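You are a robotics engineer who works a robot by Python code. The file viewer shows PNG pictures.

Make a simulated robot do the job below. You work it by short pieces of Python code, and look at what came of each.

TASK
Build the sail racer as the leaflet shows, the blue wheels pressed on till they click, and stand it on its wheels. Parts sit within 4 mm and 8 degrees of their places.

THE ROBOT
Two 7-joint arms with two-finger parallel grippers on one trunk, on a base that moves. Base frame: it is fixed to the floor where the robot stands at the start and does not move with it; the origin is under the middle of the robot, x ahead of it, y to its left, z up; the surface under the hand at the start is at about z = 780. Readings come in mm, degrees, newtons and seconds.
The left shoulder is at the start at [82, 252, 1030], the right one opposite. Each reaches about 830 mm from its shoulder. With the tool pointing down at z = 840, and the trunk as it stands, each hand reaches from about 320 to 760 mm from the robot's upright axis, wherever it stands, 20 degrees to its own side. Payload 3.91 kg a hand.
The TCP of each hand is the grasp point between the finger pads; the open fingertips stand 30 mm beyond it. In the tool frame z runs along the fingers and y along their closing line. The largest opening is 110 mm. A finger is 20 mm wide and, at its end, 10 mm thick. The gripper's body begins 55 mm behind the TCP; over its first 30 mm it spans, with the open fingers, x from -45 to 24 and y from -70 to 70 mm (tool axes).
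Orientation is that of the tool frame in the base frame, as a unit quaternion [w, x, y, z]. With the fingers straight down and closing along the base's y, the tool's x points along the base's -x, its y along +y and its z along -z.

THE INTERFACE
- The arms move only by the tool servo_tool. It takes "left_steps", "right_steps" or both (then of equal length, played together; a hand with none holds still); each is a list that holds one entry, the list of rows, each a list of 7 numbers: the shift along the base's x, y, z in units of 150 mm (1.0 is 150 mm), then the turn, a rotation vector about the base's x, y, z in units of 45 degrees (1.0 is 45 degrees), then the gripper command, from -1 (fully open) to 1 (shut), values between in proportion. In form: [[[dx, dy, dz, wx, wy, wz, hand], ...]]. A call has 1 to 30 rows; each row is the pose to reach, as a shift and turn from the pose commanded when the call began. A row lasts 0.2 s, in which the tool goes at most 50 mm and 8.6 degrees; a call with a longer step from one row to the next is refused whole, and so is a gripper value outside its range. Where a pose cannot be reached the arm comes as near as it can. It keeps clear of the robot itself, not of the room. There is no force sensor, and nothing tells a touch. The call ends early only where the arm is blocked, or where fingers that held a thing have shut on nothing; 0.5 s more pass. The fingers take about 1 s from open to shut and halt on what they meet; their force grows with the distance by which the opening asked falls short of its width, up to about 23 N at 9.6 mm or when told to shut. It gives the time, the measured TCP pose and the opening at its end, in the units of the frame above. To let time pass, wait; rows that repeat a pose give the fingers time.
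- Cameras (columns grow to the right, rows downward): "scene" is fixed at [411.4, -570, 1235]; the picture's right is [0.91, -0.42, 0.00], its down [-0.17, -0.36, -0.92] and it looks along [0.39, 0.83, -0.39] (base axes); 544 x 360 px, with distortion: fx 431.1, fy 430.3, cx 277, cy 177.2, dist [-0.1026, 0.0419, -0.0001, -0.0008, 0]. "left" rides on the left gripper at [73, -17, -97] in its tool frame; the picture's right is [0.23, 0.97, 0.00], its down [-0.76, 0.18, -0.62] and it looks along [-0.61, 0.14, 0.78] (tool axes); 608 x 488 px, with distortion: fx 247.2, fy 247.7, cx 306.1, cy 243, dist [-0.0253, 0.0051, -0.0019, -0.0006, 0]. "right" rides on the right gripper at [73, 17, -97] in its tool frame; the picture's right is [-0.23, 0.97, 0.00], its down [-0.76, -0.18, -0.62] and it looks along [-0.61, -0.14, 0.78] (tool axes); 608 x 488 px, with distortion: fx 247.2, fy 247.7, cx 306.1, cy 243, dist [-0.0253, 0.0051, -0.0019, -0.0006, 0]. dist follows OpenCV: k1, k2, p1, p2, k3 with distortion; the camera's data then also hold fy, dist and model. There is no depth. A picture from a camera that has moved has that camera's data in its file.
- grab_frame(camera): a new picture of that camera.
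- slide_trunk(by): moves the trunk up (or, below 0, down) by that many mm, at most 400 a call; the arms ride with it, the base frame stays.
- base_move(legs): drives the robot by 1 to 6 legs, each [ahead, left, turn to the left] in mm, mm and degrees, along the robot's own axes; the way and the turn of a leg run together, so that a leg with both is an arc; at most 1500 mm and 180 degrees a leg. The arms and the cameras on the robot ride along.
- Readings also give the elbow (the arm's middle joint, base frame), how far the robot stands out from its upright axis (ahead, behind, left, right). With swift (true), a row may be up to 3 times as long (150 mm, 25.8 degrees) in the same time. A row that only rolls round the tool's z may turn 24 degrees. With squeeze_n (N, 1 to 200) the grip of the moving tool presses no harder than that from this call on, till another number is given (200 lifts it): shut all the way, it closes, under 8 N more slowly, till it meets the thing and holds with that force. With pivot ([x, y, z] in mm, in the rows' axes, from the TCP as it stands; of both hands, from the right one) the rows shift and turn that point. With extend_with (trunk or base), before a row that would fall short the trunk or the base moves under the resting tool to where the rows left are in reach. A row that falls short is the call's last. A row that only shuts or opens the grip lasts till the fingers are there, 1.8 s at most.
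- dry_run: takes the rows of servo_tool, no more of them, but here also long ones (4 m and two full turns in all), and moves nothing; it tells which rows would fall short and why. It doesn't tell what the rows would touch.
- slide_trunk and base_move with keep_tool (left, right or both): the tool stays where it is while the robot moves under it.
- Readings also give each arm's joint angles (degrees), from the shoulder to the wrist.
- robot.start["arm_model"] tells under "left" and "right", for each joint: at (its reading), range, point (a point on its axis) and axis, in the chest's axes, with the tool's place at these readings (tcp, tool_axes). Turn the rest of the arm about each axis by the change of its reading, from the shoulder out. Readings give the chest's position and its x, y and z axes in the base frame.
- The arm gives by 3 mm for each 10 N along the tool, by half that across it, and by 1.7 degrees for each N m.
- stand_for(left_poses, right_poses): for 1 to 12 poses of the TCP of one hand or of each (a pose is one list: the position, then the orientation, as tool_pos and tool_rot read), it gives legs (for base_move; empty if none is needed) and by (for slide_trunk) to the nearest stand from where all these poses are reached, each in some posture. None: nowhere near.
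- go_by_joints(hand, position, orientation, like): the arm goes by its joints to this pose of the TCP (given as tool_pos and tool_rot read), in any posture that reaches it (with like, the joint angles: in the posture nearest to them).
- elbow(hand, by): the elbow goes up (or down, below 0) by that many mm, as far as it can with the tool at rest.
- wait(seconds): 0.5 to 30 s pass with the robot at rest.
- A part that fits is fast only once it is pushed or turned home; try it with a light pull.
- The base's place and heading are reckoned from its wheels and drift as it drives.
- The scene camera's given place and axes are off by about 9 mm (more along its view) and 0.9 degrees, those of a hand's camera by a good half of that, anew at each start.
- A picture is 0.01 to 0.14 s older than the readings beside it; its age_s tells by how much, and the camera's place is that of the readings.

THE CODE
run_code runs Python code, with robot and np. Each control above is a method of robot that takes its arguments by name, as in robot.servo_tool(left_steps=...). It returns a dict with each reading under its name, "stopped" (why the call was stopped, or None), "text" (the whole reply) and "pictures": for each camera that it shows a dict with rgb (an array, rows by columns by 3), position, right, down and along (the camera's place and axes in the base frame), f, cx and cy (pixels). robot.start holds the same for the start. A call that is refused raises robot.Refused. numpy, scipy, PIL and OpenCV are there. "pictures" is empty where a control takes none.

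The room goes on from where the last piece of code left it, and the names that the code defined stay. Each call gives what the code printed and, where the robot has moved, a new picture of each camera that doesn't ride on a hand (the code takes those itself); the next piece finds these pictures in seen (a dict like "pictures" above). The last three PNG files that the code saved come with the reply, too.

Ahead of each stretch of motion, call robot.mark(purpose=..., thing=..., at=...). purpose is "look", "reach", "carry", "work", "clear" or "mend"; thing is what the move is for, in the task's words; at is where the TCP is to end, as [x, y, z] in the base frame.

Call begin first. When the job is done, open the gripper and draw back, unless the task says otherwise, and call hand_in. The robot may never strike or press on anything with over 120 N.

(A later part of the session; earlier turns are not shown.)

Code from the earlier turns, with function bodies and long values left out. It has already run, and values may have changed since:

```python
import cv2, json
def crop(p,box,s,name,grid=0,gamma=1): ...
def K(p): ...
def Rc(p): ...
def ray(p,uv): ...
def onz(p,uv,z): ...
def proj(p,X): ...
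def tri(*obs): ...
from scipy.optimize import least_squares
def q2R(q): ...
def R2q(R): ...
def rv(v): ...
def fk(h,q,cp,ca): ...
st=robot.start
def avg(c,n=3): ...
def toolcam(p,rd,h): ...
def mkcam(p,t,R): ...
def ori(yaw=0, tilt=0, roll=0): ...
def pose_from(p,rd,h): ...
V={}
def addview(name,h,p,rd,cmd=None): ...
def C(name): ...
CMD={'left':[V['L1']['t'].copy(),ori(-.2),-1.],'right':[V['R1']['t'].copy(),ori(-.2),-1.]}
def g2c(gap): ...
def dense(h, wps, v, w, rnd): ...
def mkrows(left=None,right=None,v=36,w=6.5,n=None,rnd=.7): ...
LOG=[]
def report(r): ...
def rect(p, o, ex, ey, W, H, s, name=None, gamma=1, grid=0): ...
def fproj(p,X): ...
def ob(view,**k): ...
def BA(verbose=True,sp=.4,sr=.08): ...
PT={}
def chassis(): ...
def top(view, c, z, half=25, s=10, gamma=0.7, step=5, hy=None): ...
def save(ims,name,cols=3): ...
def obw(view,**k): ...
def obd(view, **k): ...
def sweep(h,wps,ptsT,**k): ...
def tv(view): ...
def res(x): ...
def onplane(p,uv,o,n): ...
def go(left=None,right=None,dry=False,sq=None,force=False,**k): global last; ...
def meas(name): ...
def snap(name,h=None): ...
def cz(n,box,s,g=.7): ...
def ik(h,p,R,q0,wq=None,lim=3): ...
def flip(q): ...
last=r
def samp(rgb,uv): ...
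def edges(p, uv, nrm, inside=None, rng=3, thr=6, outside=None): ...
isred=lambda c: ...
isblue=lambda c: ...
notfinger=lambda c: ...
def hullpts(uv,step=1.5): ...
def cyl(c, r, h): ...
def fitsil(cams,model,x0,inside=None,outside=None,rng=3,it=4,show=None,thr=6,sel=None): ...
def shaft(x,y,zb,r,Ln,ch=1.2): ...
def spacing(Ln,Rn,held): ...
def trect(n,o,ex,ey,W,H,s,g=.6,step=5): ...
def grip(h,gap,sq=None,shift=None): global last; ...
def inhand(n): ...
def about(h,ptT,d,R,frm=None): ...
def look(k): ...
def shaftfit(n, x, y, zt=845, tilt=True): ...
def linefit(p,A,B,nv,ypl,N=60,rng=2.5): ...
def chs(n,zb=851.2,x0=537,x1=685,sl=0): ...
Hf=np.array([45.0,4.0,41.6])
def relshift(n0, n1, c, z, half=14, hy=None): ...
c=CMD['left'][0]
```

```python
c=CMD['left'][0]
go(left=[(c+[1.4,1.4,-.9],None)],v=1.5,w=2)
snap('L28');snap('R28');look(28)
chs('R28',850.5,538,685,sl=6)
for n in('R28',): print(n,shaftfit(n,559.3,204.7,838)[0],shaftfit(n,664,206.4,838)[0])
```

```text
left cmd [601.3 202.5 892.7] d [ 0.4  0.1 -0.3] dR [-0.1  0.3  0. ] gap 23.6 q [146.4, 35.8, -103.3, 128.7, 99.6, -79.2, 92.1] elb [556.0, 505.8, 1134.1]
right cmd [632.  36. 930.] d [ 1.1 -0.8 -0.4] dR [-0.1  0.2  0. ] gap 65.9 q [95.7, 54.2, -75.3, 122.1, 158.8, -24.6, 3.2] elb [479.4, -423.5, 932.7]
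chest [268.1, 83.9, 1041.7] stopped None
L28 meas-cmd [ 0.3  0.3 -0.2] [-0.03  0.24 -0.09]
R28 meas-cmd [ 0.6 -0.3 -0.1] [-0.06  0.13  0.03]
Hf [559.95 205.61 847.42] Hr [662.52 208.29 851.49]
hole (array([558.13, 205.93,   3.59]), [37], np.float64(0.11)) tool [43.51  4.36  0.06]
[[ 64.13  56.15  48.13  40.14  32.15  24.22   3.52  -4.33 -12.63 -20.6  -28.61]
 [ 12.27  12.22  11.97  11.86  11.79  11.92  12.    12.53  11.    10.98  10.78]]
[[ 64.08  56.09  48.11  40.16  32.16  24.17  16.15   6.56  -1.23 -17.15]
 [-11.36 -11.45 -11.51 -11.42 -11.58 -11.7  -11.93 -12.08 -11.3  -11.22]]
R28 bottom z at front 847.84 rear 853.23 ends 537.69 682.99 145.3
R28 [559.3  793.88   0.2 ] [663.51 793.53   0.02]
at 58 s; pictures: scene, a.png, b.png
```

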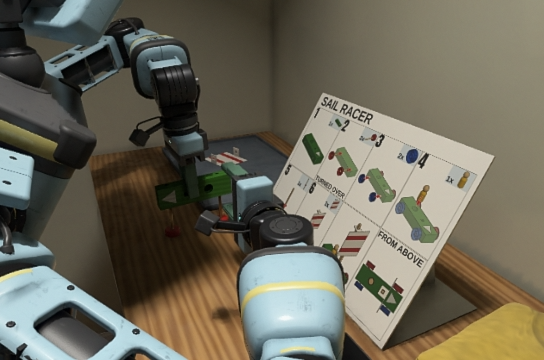

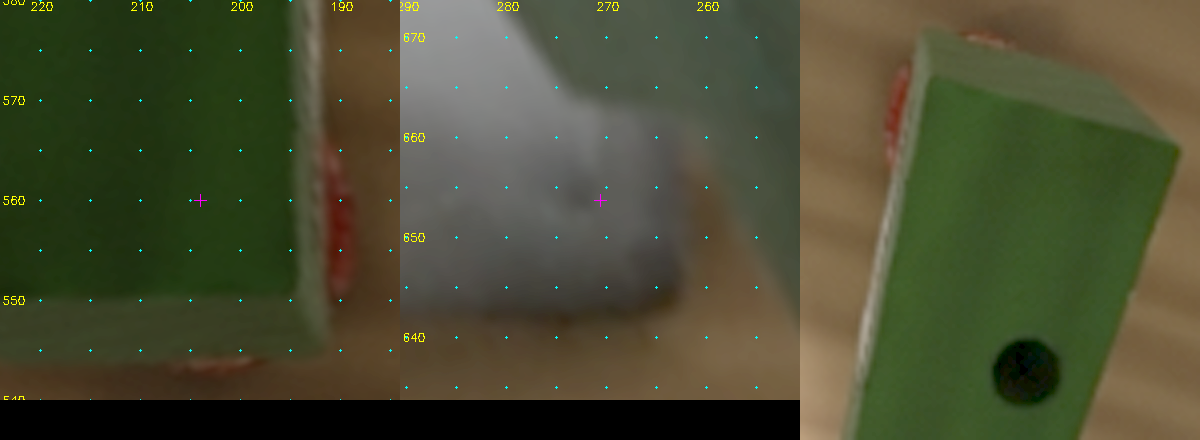

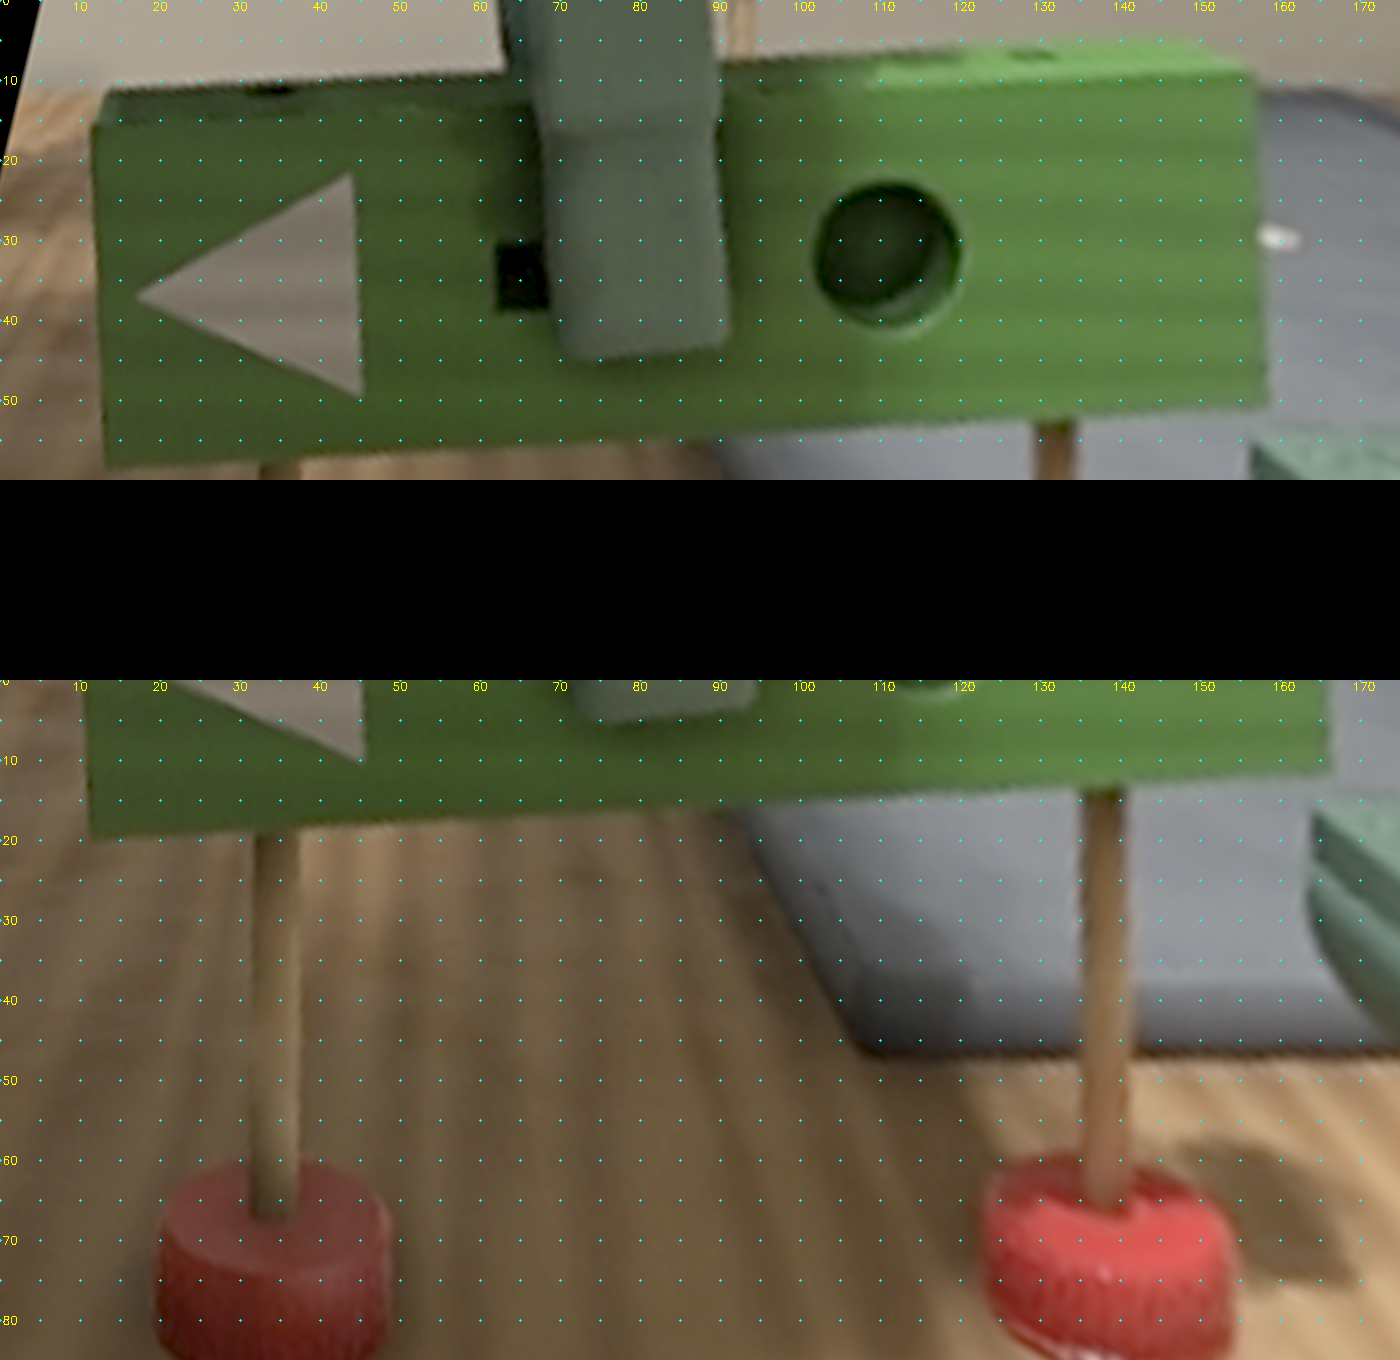

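```python
c=CMD['left'][0]
go(left=[(c+[.6,-2.2,.4],None)],n=1,v=8)
snap('L29');snap('R29');look(29)
chs('R29',850.5,538,685,sl=6)
for n in('R29',): print(n,shaftfit(n,559.3,204.7,838)[0],shaftfit(n,664,206.4,838)[0])
```

```text
left cmd [601.9 200.3 893.1] d [ 0.9 -0.6  0.2] dR [0.2 0.2 0. ] gap 23.6 q [146.3, 35.4, -103.2, 128.3, 99.6, -79.2, 92.2] elb [553.1, 502.0, 1134.0]
right cmd [632.  36. 930.] d [ 1.2 -0.8 -0.4] dR [-0.1  0.2  0. ] gap 65.9 q [95.7, 54.2, -75.3, 122.1, 158.8, -24.6, 3.2] elb [479.4, -423.5, 932.7]
chest [268.1, 83.9, 1041.7] stopped None
L29 meas-cmd [ 1.3 -0.2 -0.2] [ 0.05  0.21 -0.05]
R29 meas-cmd [ 0.6 -0.3 -0.1] [-0.05  0.13  0.03]
Hf [561.55 202.97 847.79] Hr [664.11 205.72 851.91]
hole (array([559.67, 203.26,   3.59]), [37], np.float64(0.13)) tool [43.54  4.38  0.06]
[[ 64.13  56.15  48.13  40.14  32.15  24.22   1.8   -6.24 -14.21 -22.21 -30.2 ]
 [ 12.27  12.19  11.97  11.86  11.79  11.92  11.4   11.07  11.05  10.92  10.77]]
[[ 64.08  56.1   48.11  40.16  32.16  24.2   11.26   3.46  -4.33]
 [-11.32 -11.41 -11.51 -11.42 -11.58 -11.57 -12.44 -11.7  -10.89]]
R29 bottom z at front 847.11 rear 852.62 ends 538.14 684.76 146.62
R29 [559.92 793.41  -0.02] [664.47 793.33  -0.01]
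at 59 s; pictures: scene, a.png, b.png
```

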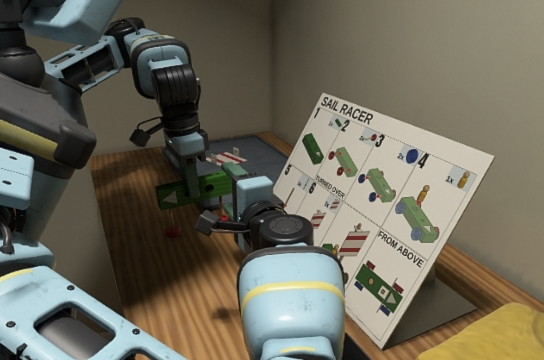

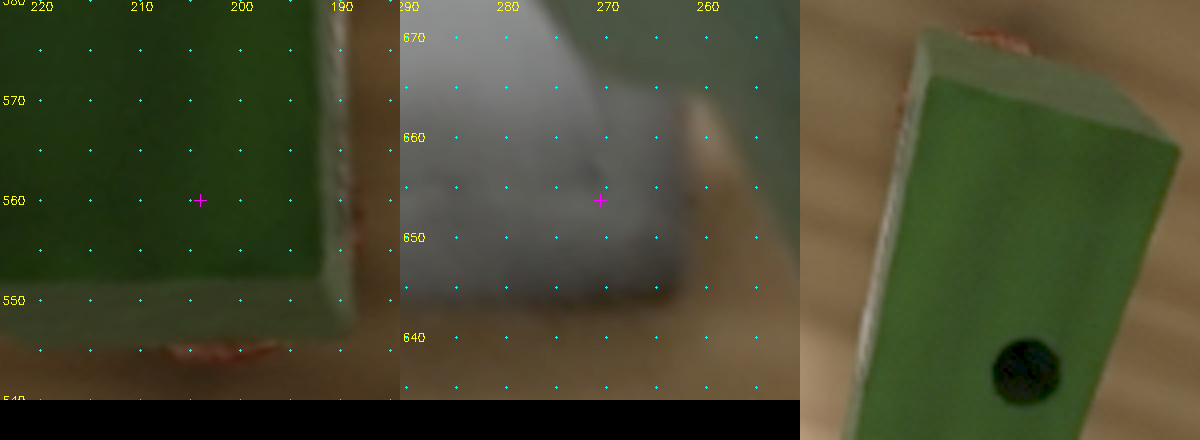

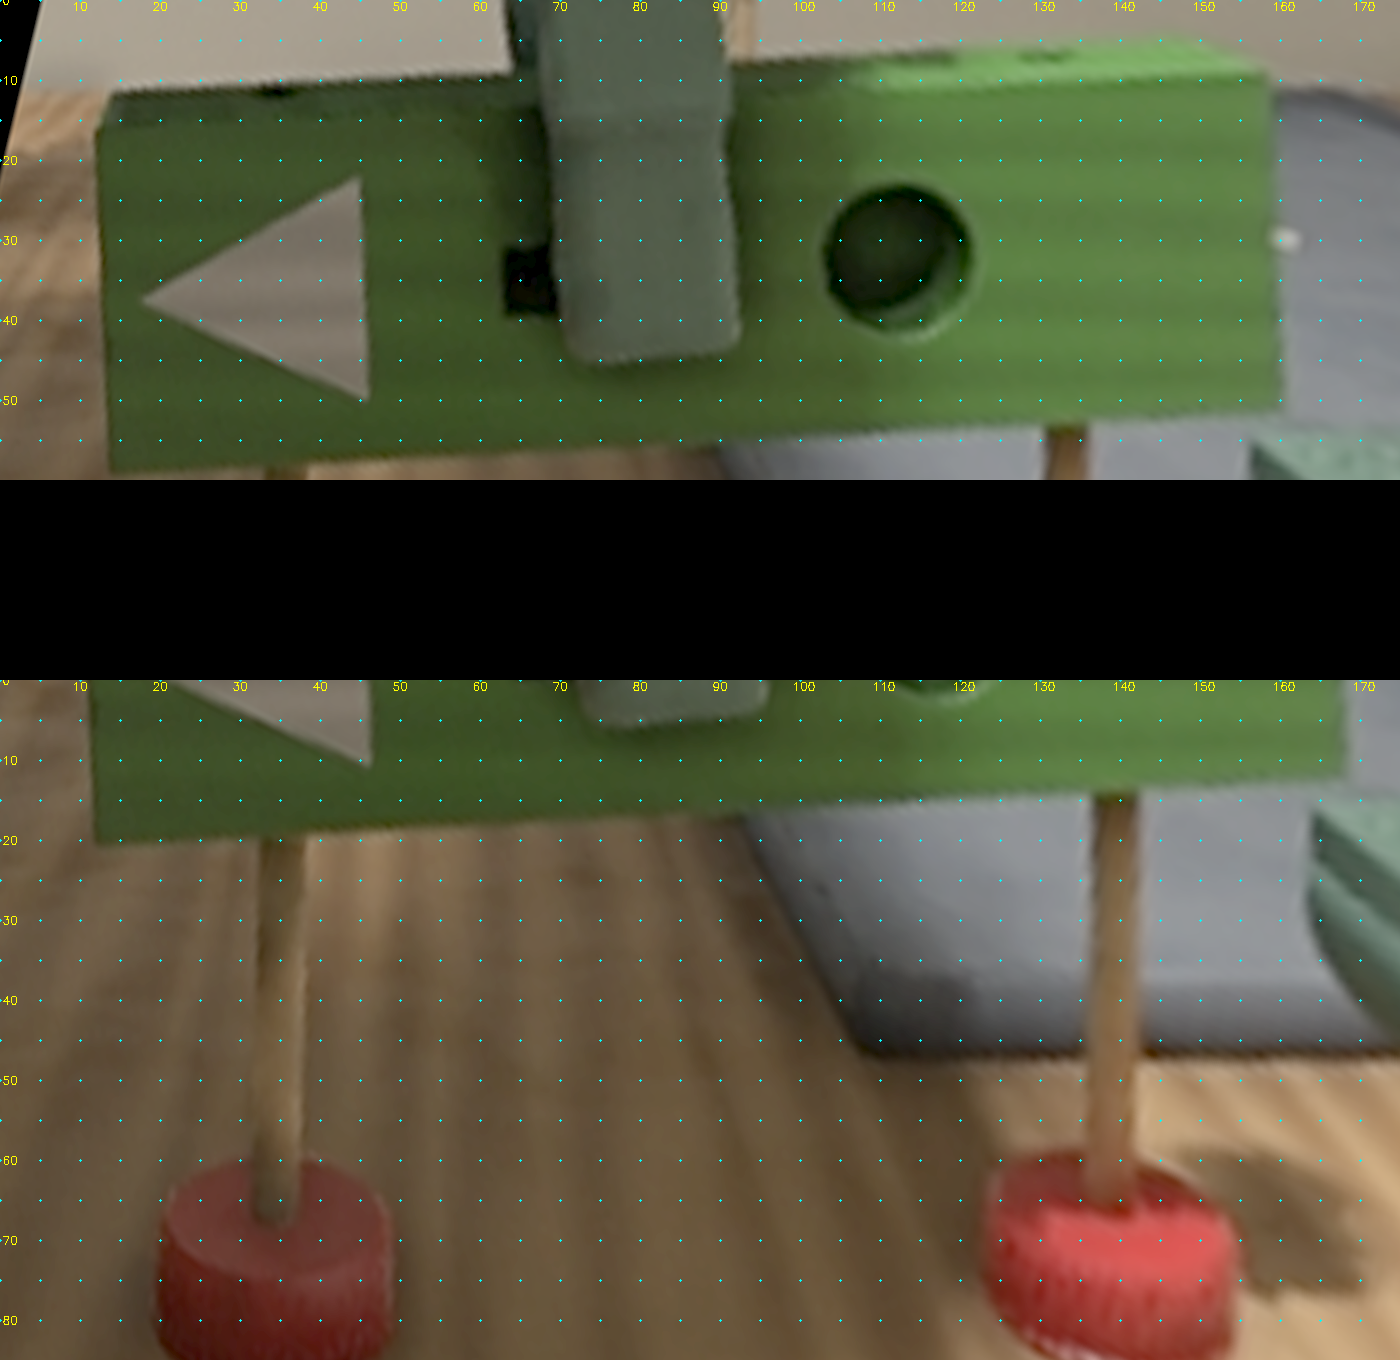

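```python
def lean(n,x,y,z1=838):
    p=C(n);o=[]
    for sg in(-1,1):
        Q=linefit(p,[x+3*sg,y,797],[x+3*sg,y,z1],[sg*1.,0,0],y,30,2.6)
        o.append(least_squares(lambda k:k[0]+(k[1]-k[0])*(Q[:,2]-793)/58-Q[:,0],[x,x],loss='soft_l1',f_scale=.2).x)
    return np.mean(o,0).round(2)
def rows(h,ds,g=None,sq=None):
    global last
    a={h+'_steps':[[[*[float(x)/150 for x in d],0,0,0,CMD[h][2]] for d in ds]]}
    r=robot.servo_tool(**a);last=r;CMD[h][0]=CMD[h][0]+np.array(ds[-1],float)
    LOG.append(({k_:v_ for k_,v_ in r.items() if k_!='pictures'},{h:(CMD[h][0].copy(),CMD[h][1].copy()) for h in CMD}));report(r)
    odd=[k_ for k_ in r if k_ not in st and 'allow a turn' not in k_]
    if r['stopped'] or odd: print(r['text'])
rows('left',[[0,0,1.6],[0,0,1.4],[0,0,-3.5]])
snap('L30');snap('R30');look(30)
chs('R30',847.5,538,685,sl=6)
for n in('R21','R24','R25','R26','R27','R28','R29','R30'): print(n,lean(n,559.5,204.7),lean(n,664,206.4))
```

```text
left cmd [601.9 200.3 889.6] d [ 0.2 -0.2 -0.6] dR [-0.1  0.3 -0.1] gap 23.6 q [145.9, 35.3, -103.4, 128.5, 99.1, -79.0, 92.6] elb [557.5, 502.8, 1131.0]
right cmd [632.  36. 930.] d [ 1.2 -0.8 -0.5] dR [-0.1  0.2  0. ] gap 65.9 q [95.7, 54.2, -75.3, 122.1, 158.8, -24.6, 3.3] elb [479.4, -423.5, 932.7]
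chest [268.2, 83.9, 1041.6] stopped None
L30 meas-cmd [ 0.3  0.1 -0.8] [-0.03  0.3  -0.05]
R30 meas-cmd [ 0.6 -0.3 -0.2] [-0.06  0.17  0.03]
Hf [560.57 203.22 843.77] Hr [663.14 205.97 847.74]
hole (array([558.76, 203.56,   3.58]), [37], np.float64(0.19)) tool [43.53  4.37  0.06]
[[ 64.13  56.15  48.13  40.14  32.16  24.22   3.52  -4.38 -12.63 -20.59 -28.61]
 [ 12.27  12.22  11.97  11.86  11.83  11.92  12.    12.27  11.    11.03  10.78]]
[[ 64.08  56.07  47.99  40.16  32.16  24.18  11.25   3.41  -4.32 -23.43]
 [-11.32 -11.56 -12.04 -11.42 -11.58 -11.66 -12.49 -11.89 -10.84 -10.82]]
R30 bottom z at front 843.69 rear 848.61 ends 537.11 683.76 146.65
R21 [559.01 559.09] [663.7  664.02]
R24 [559.22 559.06] [663.9  663.61]
R25 [558.93 558.14] [663.84 663.35]
R26 [559.05 558.82] [664.01 663.68]
R27 [559.1 559. ] [663.94 663.8 ]
R28 [559.24 559.66] [663.9  663.03]
R29 [559.4  560.51] [664.07 665.01]
R30 [559.02 559.29] [663.86 663.16]
at 60 s; pictures: scene, a.png, b.png
```

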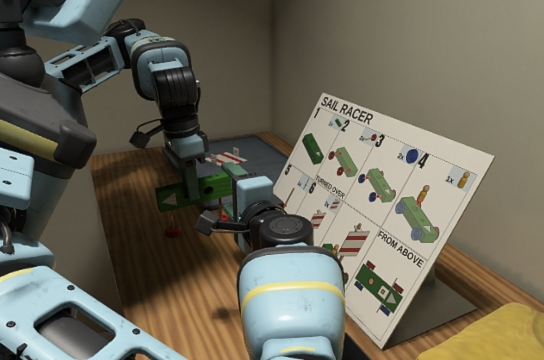

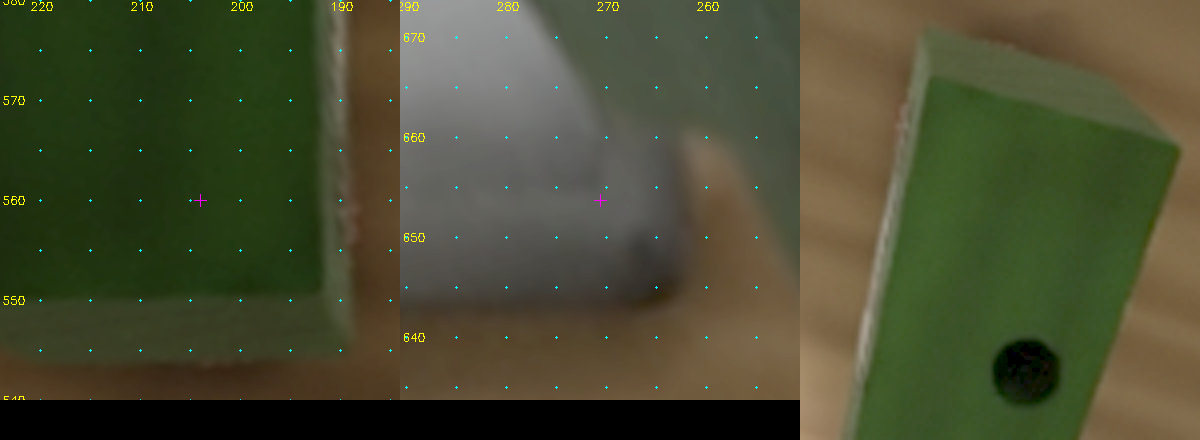

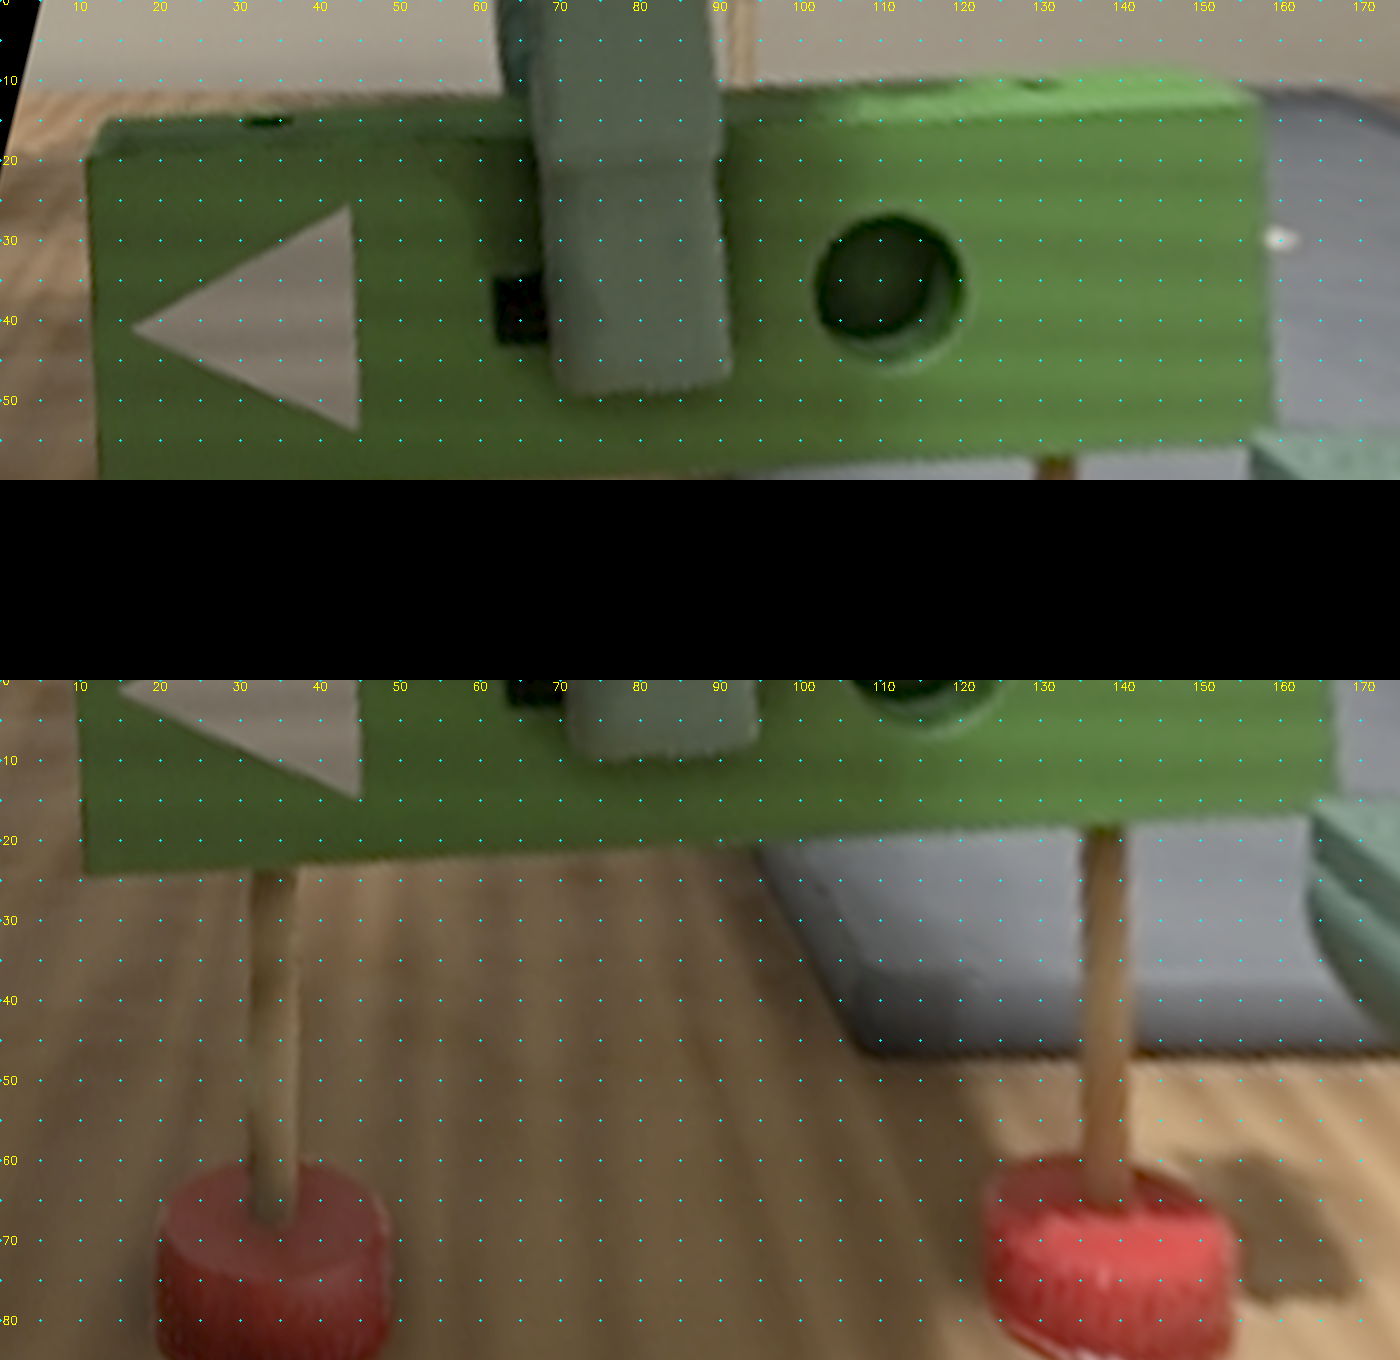

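```python
a_=about('left',Hf,[0,0,-1],ori(1.7,2.15))
go(left=[(a_[0],a_[1],None,3),(a_[0]+[0,0,-28],None)],v=6,w=1.3)
snap('L31');snap('R31')
save([trect('R31',[525,189.2,885],[1,0,0],[0,0,-1],175,100,8)],'b.png',1);inhand('L31');chs('R31',815,537,684)
```

```text
left cmd [604.  200.4 858.6] d [ 0.6  0.  -1.8] dR [ 0.1 -0.3 -0.2] gap 23.6 q [142.8, 34.7, -106.4, 127.4, 96.6, -76.7, 91.8] elb [563.9, 498.3, 1115.7]
right cmd [632.  36. 930.] d [ 1.2 -0.7 -0.4] dR [-0.1  0.2  0.1] gap 65.9 q [95.8, 54.2, -75.3, 122.2, 158.8, -24.6, 3.3] elb [479.4, -423.5, 932.7]
chest [268.2, 84.0, 1041.4] stopped None
L31 meas-cmd [ 0.6  0.1 -1.2] [ 0.09 -0.22 -0.18]
R31 meas-cmd [ 0.4 -0.1  0.1] [-0.05  0.16  0.09]
hole (array([560.92, 203.65,   3.57]), [37], np.float64(0.13)) tool [43.56  4.33  0.03]
[[ 64.13  56.15  48.14  40.13  32.16  24.22   3.52  -6.02 -14.21 -22.19 -30.2 ]
 [ 12.27  12.19  12.01  11.82  11.83  11.92  12.    12.06  11.05  10.97  10.77]]
[[ 64.09  56.08  47.99  40.15  32.16  24.22  14.64   6.67  -1.27 -21.88]
 [-11.29 -11.48 -12.04 -11.46 -11.58 -11.48 -11.56 -11.6  -11.45 -10.99]]
R31 bottom z at front 815.26 rear 817.01 ends 537.85 684.24 146.39
at 62 s; pictures: scene, b.png
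```

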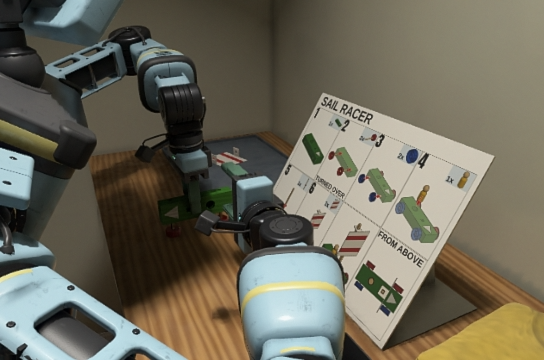

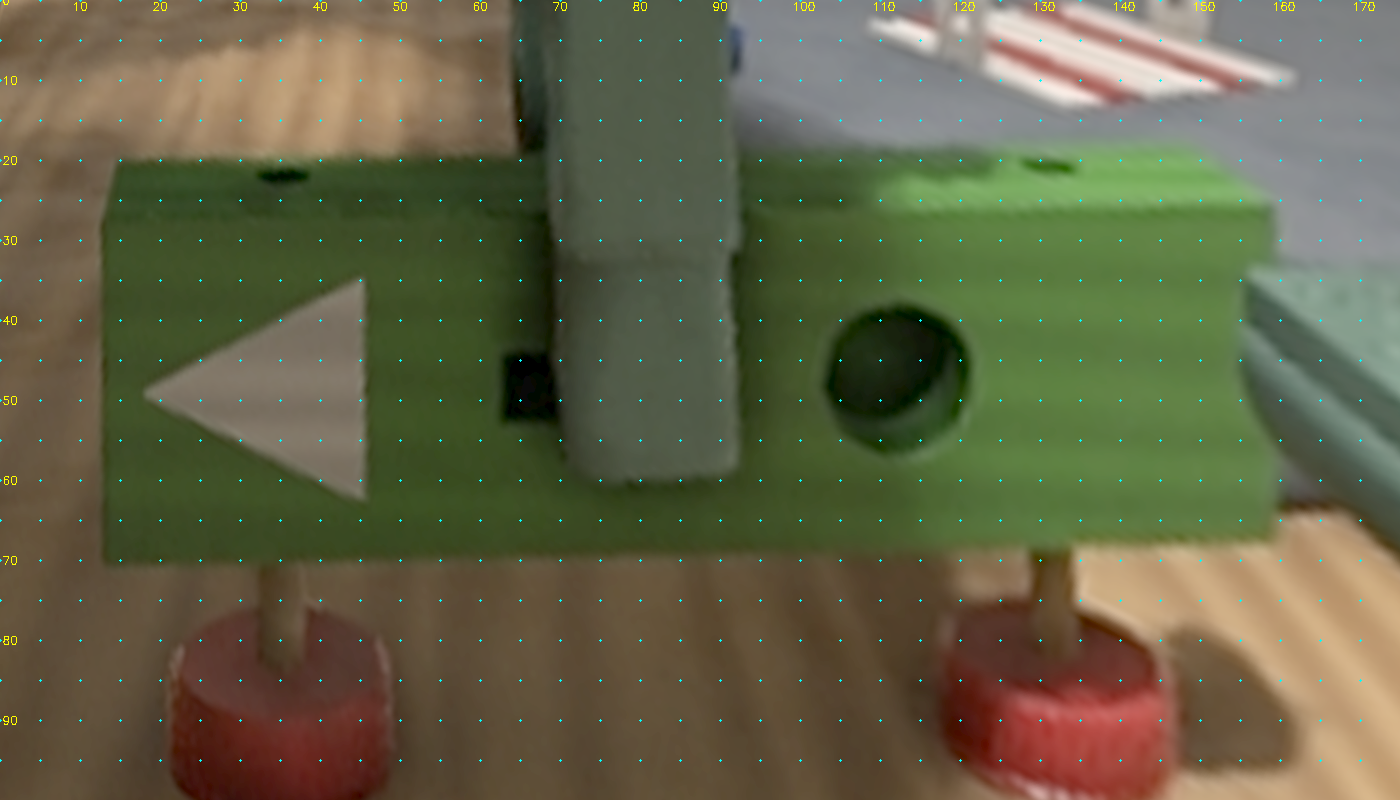

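```python
go(left=[([604,200.4,836.2],ori(1.7,2.0))],v=6,w=1.3)
snap('L32');snap('R32')
save([trect('R32',[525,189.2,870],[1,0,0],[0,0,-1],175,95,8)],'b.png',1);crop(C('L32'),(200,30,420,300),3,'left.png',10,.7)
```

```text
left cmd [604.  200.4 836.2] d [-0.2  0.2  0.7] dR [-0.   0.1 -0.1] gap 23.6 q [140.3, 34.3, -107.8, 127.2, 93.6, -75.4, 92.5] elb [570.0, 500.0, 1103.0]
right cmd [632.  36. 930.] d [ 1.2 -0.8 -0.4] dR [-0.1  0.2  0. ] gap 65.9 q [95.8, 54.2, -75.3, 122.1, 158.8, -24.6, 3.3] elb [479.4, -423.5, 932.7]
chest [268.2, 83.9, 1041.4] stopped None
L32 meas-cmd [ 0.5 -0.2  0.8] [-0.02  0.02 -0.15]
R32 meas-cmd [ 0.7 -0.3  0.1] [-0.06  0.13  0.03]
at 64 s; pictures: scene, b.png, left.png
```

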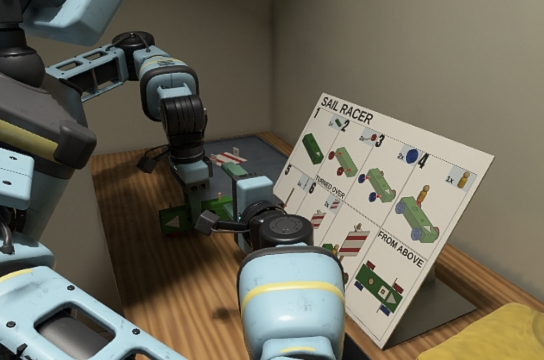

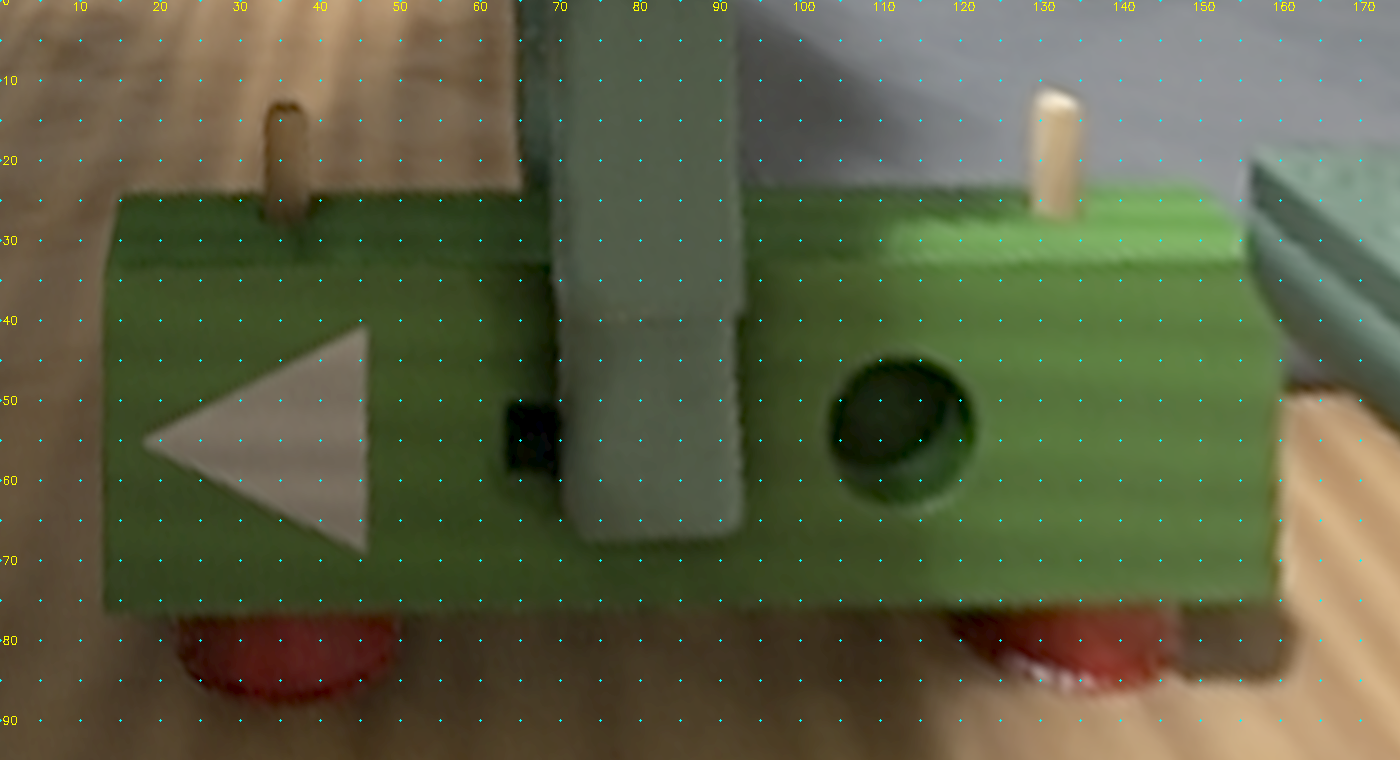

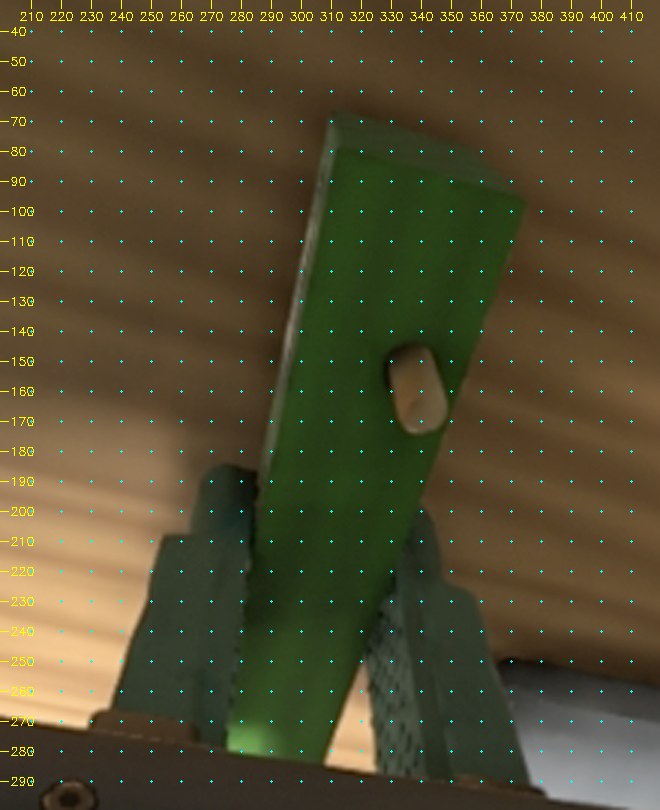

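```python
robot.mark(purpose='clear',thing='green chassis',at=[604,201,895])
grip('left',44)
snap('L33');snap('R33')
robot.mark(purpose='reach',thing='first blue wheel',at=[677,527,815])
go(left=[([604,201,900],None),([672,515,885],ori(1.5)),([677,527,842],None,None,20)])
snap('L34');snap('R34')
save([trect('R34',[525,189.2,870],[1,0,0],[0,0,-1],175,95,8)],'b.png',1);crop(C('L34'),(0,0,608,340),2,'left.png',50,.7)
save([top('L34',PT['b1'],794.5,20,16)],'a.png')
```

```text
left cmd [604.  200.4 836.2] d [-0.2  0.2  0.6] dR [-0.   0.1 -0.1] gap 43.8 q [140.3, 34.3, -107.8, 127.2, 93.5, -75.4, 92.5] elb [570.0, 500.0, 1103.0]
right cmd [632.  36. 930.] d [ 1.2 -0.8 -0.5] dR [-0.1  0.2  0.1] gap 65.9 q [95.8, 54.2, -75.3, 122.1, 158.8, -24.6, 3.3] elb [479.4, -423.5, 932.7]
chest [268.1, 83.9, 1041.4] stopped None
L33 meas-cmd [ 0.6 -0.2  0.8] [-0.02 -0.01 -0.16]
R33 meas-cmd [ 0.6 -0.3  0. ] [-0.06  0.16  0.05]
left cmd [677. 527. 842.] d [ 1.1 -1.1 -0.2] dR [-0.1  0.1 -0.1] gap 43.8 q [144.2, 75.2, -113.0, 105.3, 93.9, -85.3, 30.5] elb [395.8, 650.1, 1054.1]
right cmd [632.  36. 930.] d [ 1.1 -0.8 -0.4] dR [-0.1  0.2  0. ] gap 65.9 q [95.9, 54.2, -75.3, 122.2, 158.8, -24.6, 3.4] elb [479.4, -423.5, 932.7]
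chest [268.2, 83.9, 1040.9] stopped None
L34 meas-cmd [ 1.8 -0.4  1.3] [-0.08  0.07 -0.15]
R34 meas-cmd [ 0.4 -0.2  0.4] [-0.05  0.13  0.06]
at 68 s; pictures: scene, b.png, left.png, a.png
```

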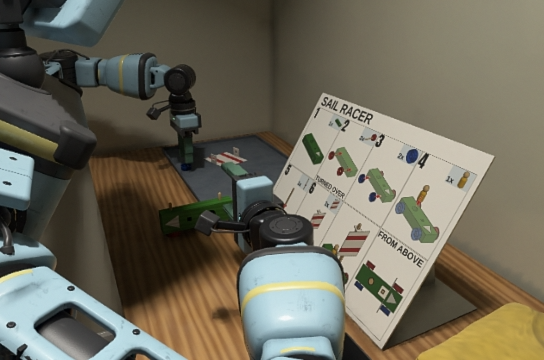

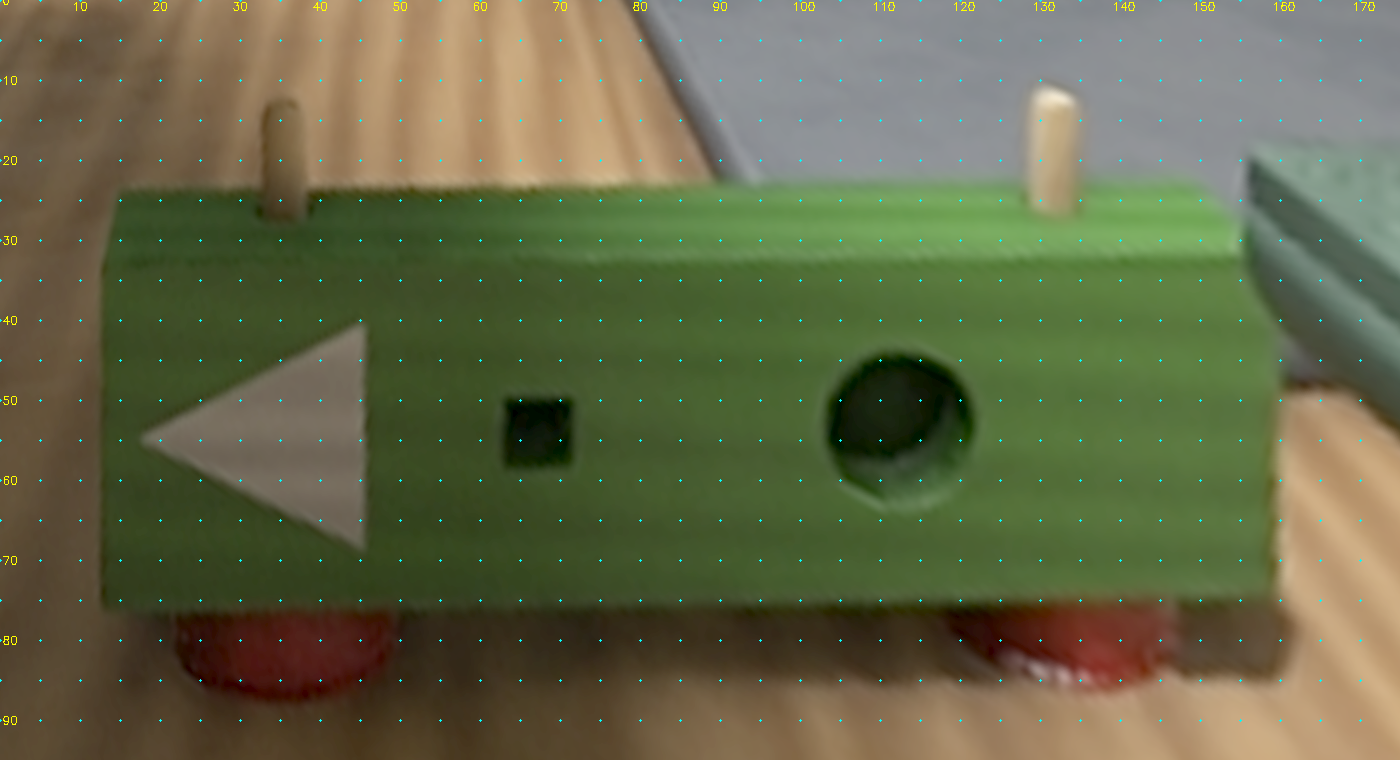

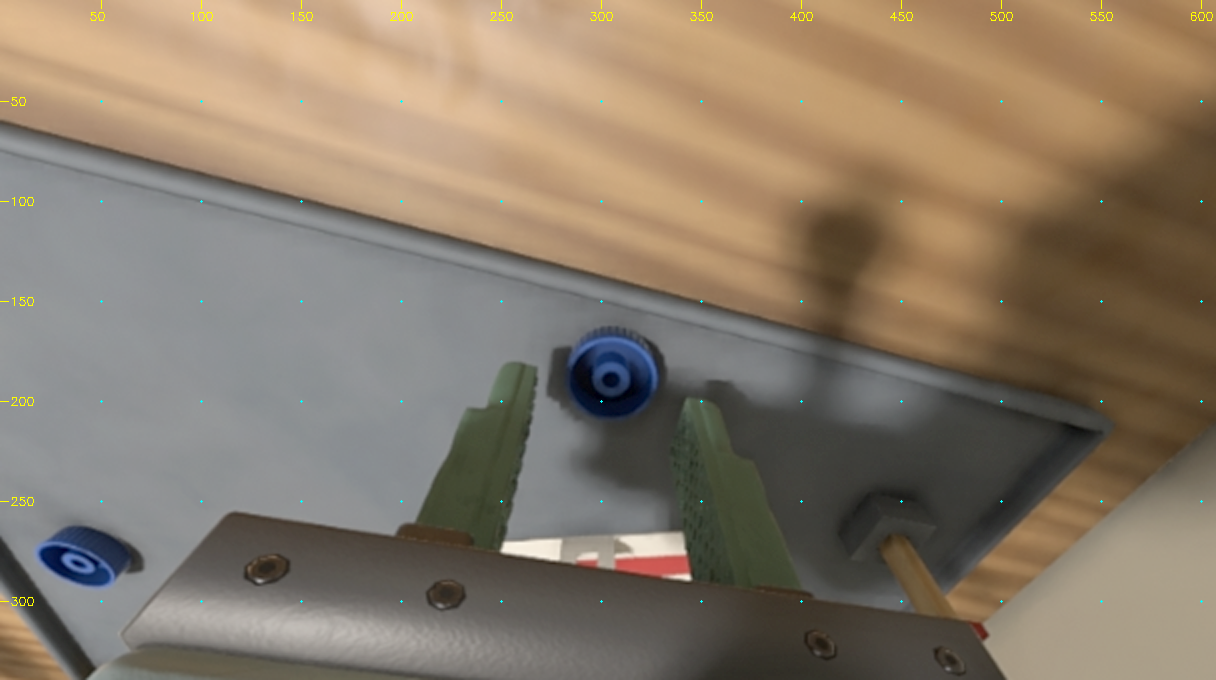

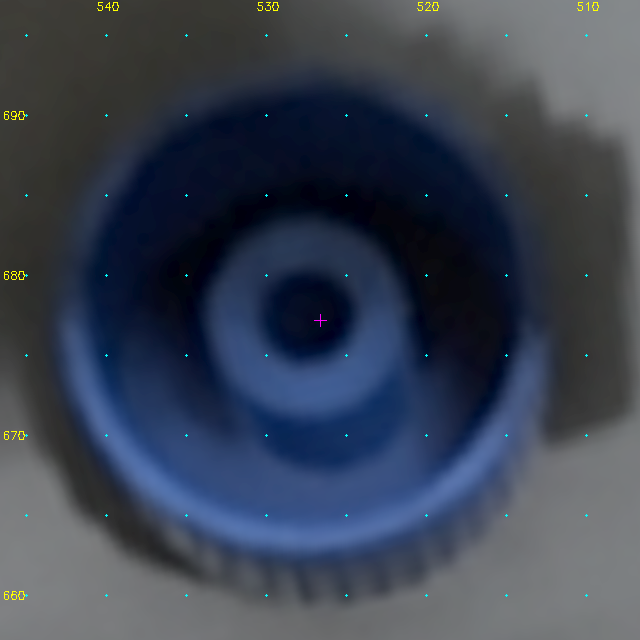

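```python
go(left=[([676.6,527.4,814.8],None,38)],v=14)
snap('L35')
grip('left',0,sq=200)
snap('L36')
assert 26<last['left_finger_gap']<32
robot.mark(purpose='carry',thing='first blue wheel',at=[560,204,872])
go(left=[([675,524,860],None),([590,260,905],None),([560.3,203.8,905],None)])
snap('L37');snap('R37')
save([trect('R37',[525,205,900],[1,0,0],[0,0,-1],175,70,8)],'b.png',1)
save([cz(n,(250,100,370,280),4) for n in('L35','L36','L37')],'a.png')
```

```text
left cmd [676.6 527.4 814.8] d [ 1.4 -0.8  1.3] dR [-0.1  0.1 -0.1] gap 37.7 q [140.9, 75.3, -113.7, 105.4, 92.1, -81.7, 30.7] elb [397.1, 651.2, 1051.3]
right cmd [632.  36. 930.] d [ 1.2 -0.8 -0.4] dR [-0.1  0.2  0. ] gap 65.9 q [95.9, 54.2, -75.3, 122.2, 158.8, -24.6, 3.4] elb [479.4, -423.5, 932.7]
chest [268.2, 83.9, 1040.9] stopped None
L35 meas-cmd [ 1.2 -0.7  1.6] [-0.04  0.08 -0.17]
left cmd [676.6 527.4 814.8] d [ 1.6 -0.6  1.1] dR [-0.1  0.1 -0.1] gap 29.3 q [140.8, 75.2, -113.7, 105.4, 92.1, -81.7, 30.7] elb [397.4, 650.2, 1051.6]
right cmd [632.  36. 930.] d [ 1.2 -0.8 -0.4] dR [-0.1  0.2  0. ] gap 65.9 q [95.9, 54.2, -75.3, 122.2, 158.8, -24.6, 3.4] elb [479.4, -423.5, 932.7]
chest [268.3, 83.9, 1040.9] stopped None
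L36 meas-cmd [ 1.4 -0.7  1.3] [-0.03  0.11 -0.2 ]
left cmd [560.3 203.8 905. ] d [-1.6 -0.8 -0.5] dR [-0.   0.1 -0.1] gap 29.3 q [148.7, 36.3, -101.7, 133.2, 106.9, -79.3, 94.8] elb [550.8, 507.2, 1144.3]
right cmd [632.  36. 930.] d [ 1.2 -0.8 -0.5] dR [-0.1  0.2  0. ] gap 65.9 q [95.8, 54.2, -75.3, 122.1, 158.8, -24.6, 3.3] elb [479.4, -423.5, 932.7]
chest [268.2, 83.9, 1041.3] stopped None
L37 meas-cmd [-1.1 -0.4 -0.4] [ 0.07  0.12 -0.15]
R37 meas-cmd [ 0.7 -0.3  0. ] [-0.05  0.14  0.03]
at 73 s; pictures: scene, b.png, a.png
```

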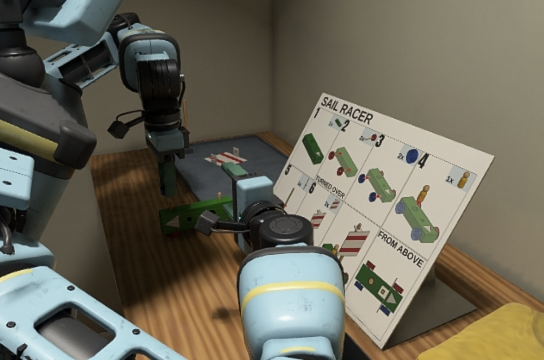

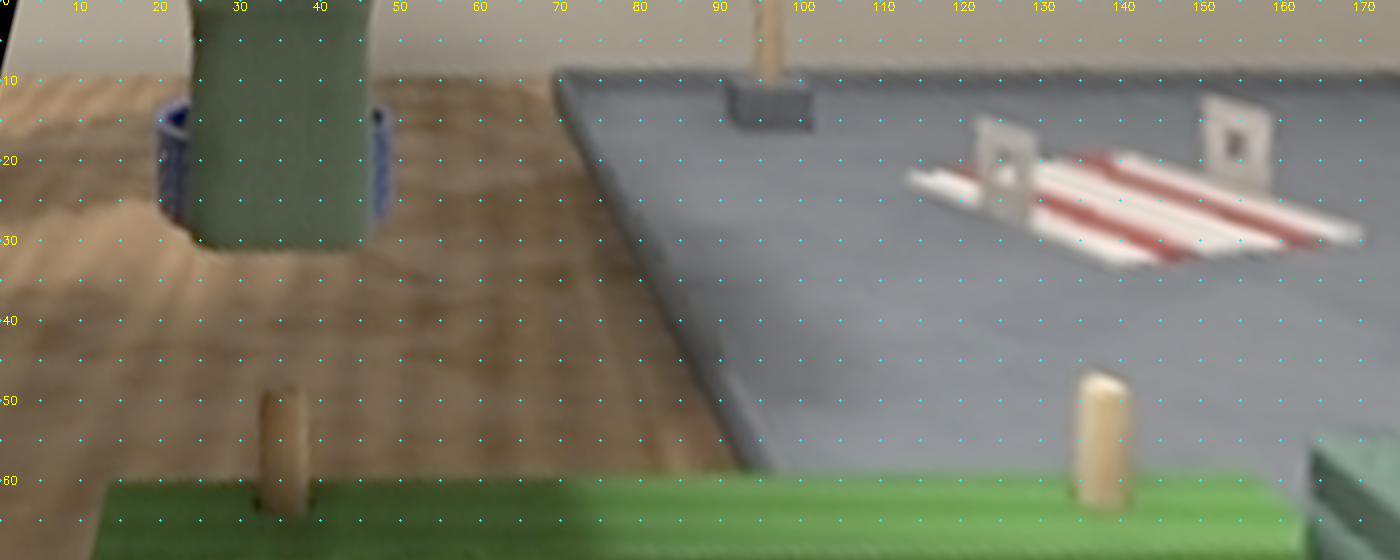

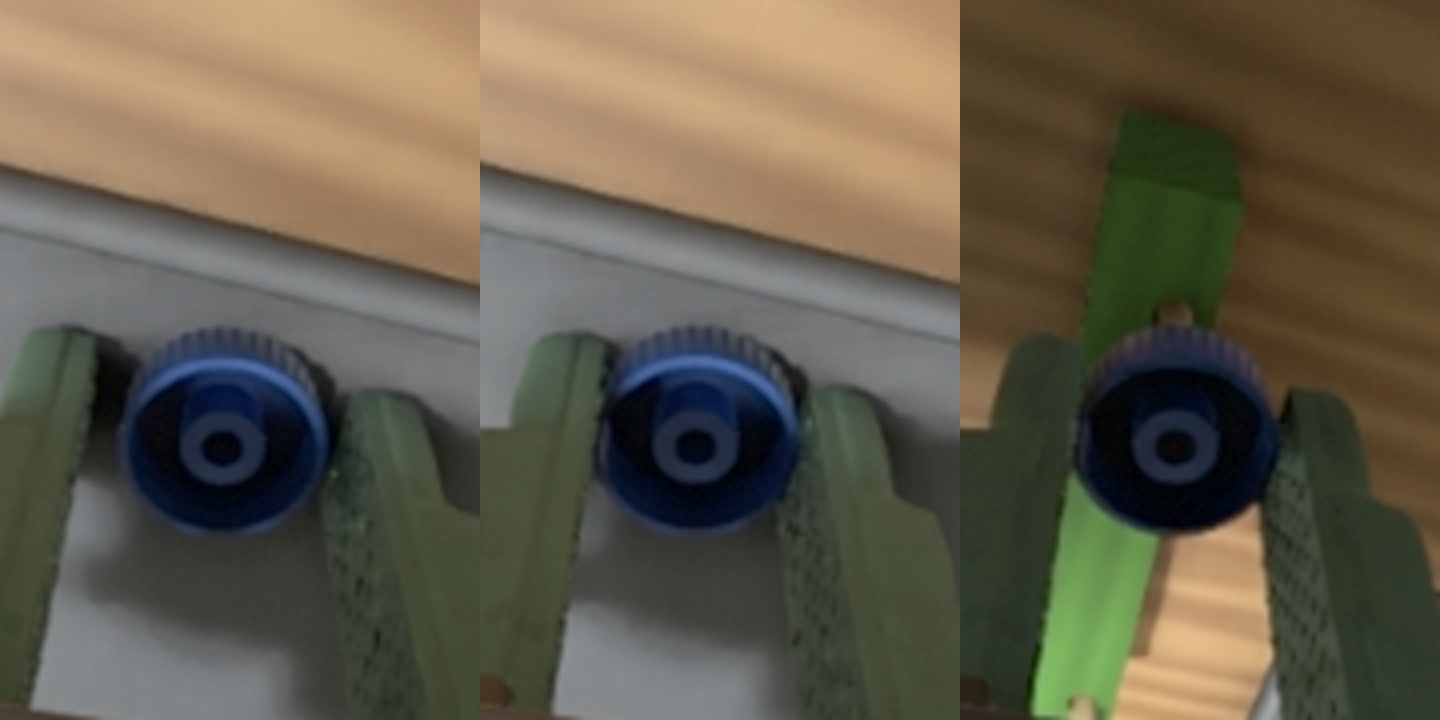

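```python
def wheel_in_hand(n,z=19.7,sh=None):
    a=fitsil([tv(n)],lambda x:cyl(np.r_[x[:2],z],x[2],0),[0,0,6.1],show=sh,thr=4);b=fitsil([tv(n)],lambda x:cyl(np.r_[x[:2],z],x[2],0),[*a[0][:2],2.9],show=sh,thr=4,rng=2)
    return a[0],b[0]
def lineL(p,A,B,nv,N=20,rng=3):
    X_=np.linspace(A,B,N);P_=fproj(p,X_);n_=fproj(p,X_+nv)-P_;n_/=np.linalg.norm(n_,axis=1)[:,None]
    e,ok=edges(p,P_,n_,rng=rng,thr=3)
    return np.array([onz(p,u,A[2]) for u in e[ok]])
sh=[];print(wheel_in_hand('L37',sh=sh),wheel_in_hand('L36'))
def lookw(k,c,sh=[]):
    n='L%d'%k;v=V[n];w=wheel_in_hand(n)[0];print('wheel bottom',v['t']+v['R']@[w[0],w[1],31.4],w)
    save([top(n,c,837,32,14,gamma=.5,hy=22)]+sh,'a.png')
    save([trect('R%d'%k,[c[0]-30,204.7 if c[0]<600 else 206.8,880],[1,0,0],[0,0,-1],60,55,14,step=5)],'b.png',1)
lookw(37,(560,200),sh)
for n in('L37',):
    p=C(n);print('side+',np.median(lineL(p,[541,211.3,837],[560,211.7,837],[0,1.,0]),0),'side-',np.median(lineL(p,[541,187.8,837],[560,188.2,837],[0,1.,0]),0),'end',np.median(lineL(p,[538,191,837],[538,208,837],[1.,0,0]),0))
```

```text
(array([ 1.92, -0.25,  5.93]), array([ 1.89, -0.23,  2.99])) (array([ 1.92, -0.26,  5.93]), array([ 1.96, -0.22,  2.98]))
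wheel bottom [557.25 203.16 873.24] [ 1.92 -0.25  5.93]
side+ [550.5  210.41 837.  ] side- [551.   186.72 837.  ] end [536.72 199.5  837.  ]
at 73 s; pictures: a.png, b.png
```

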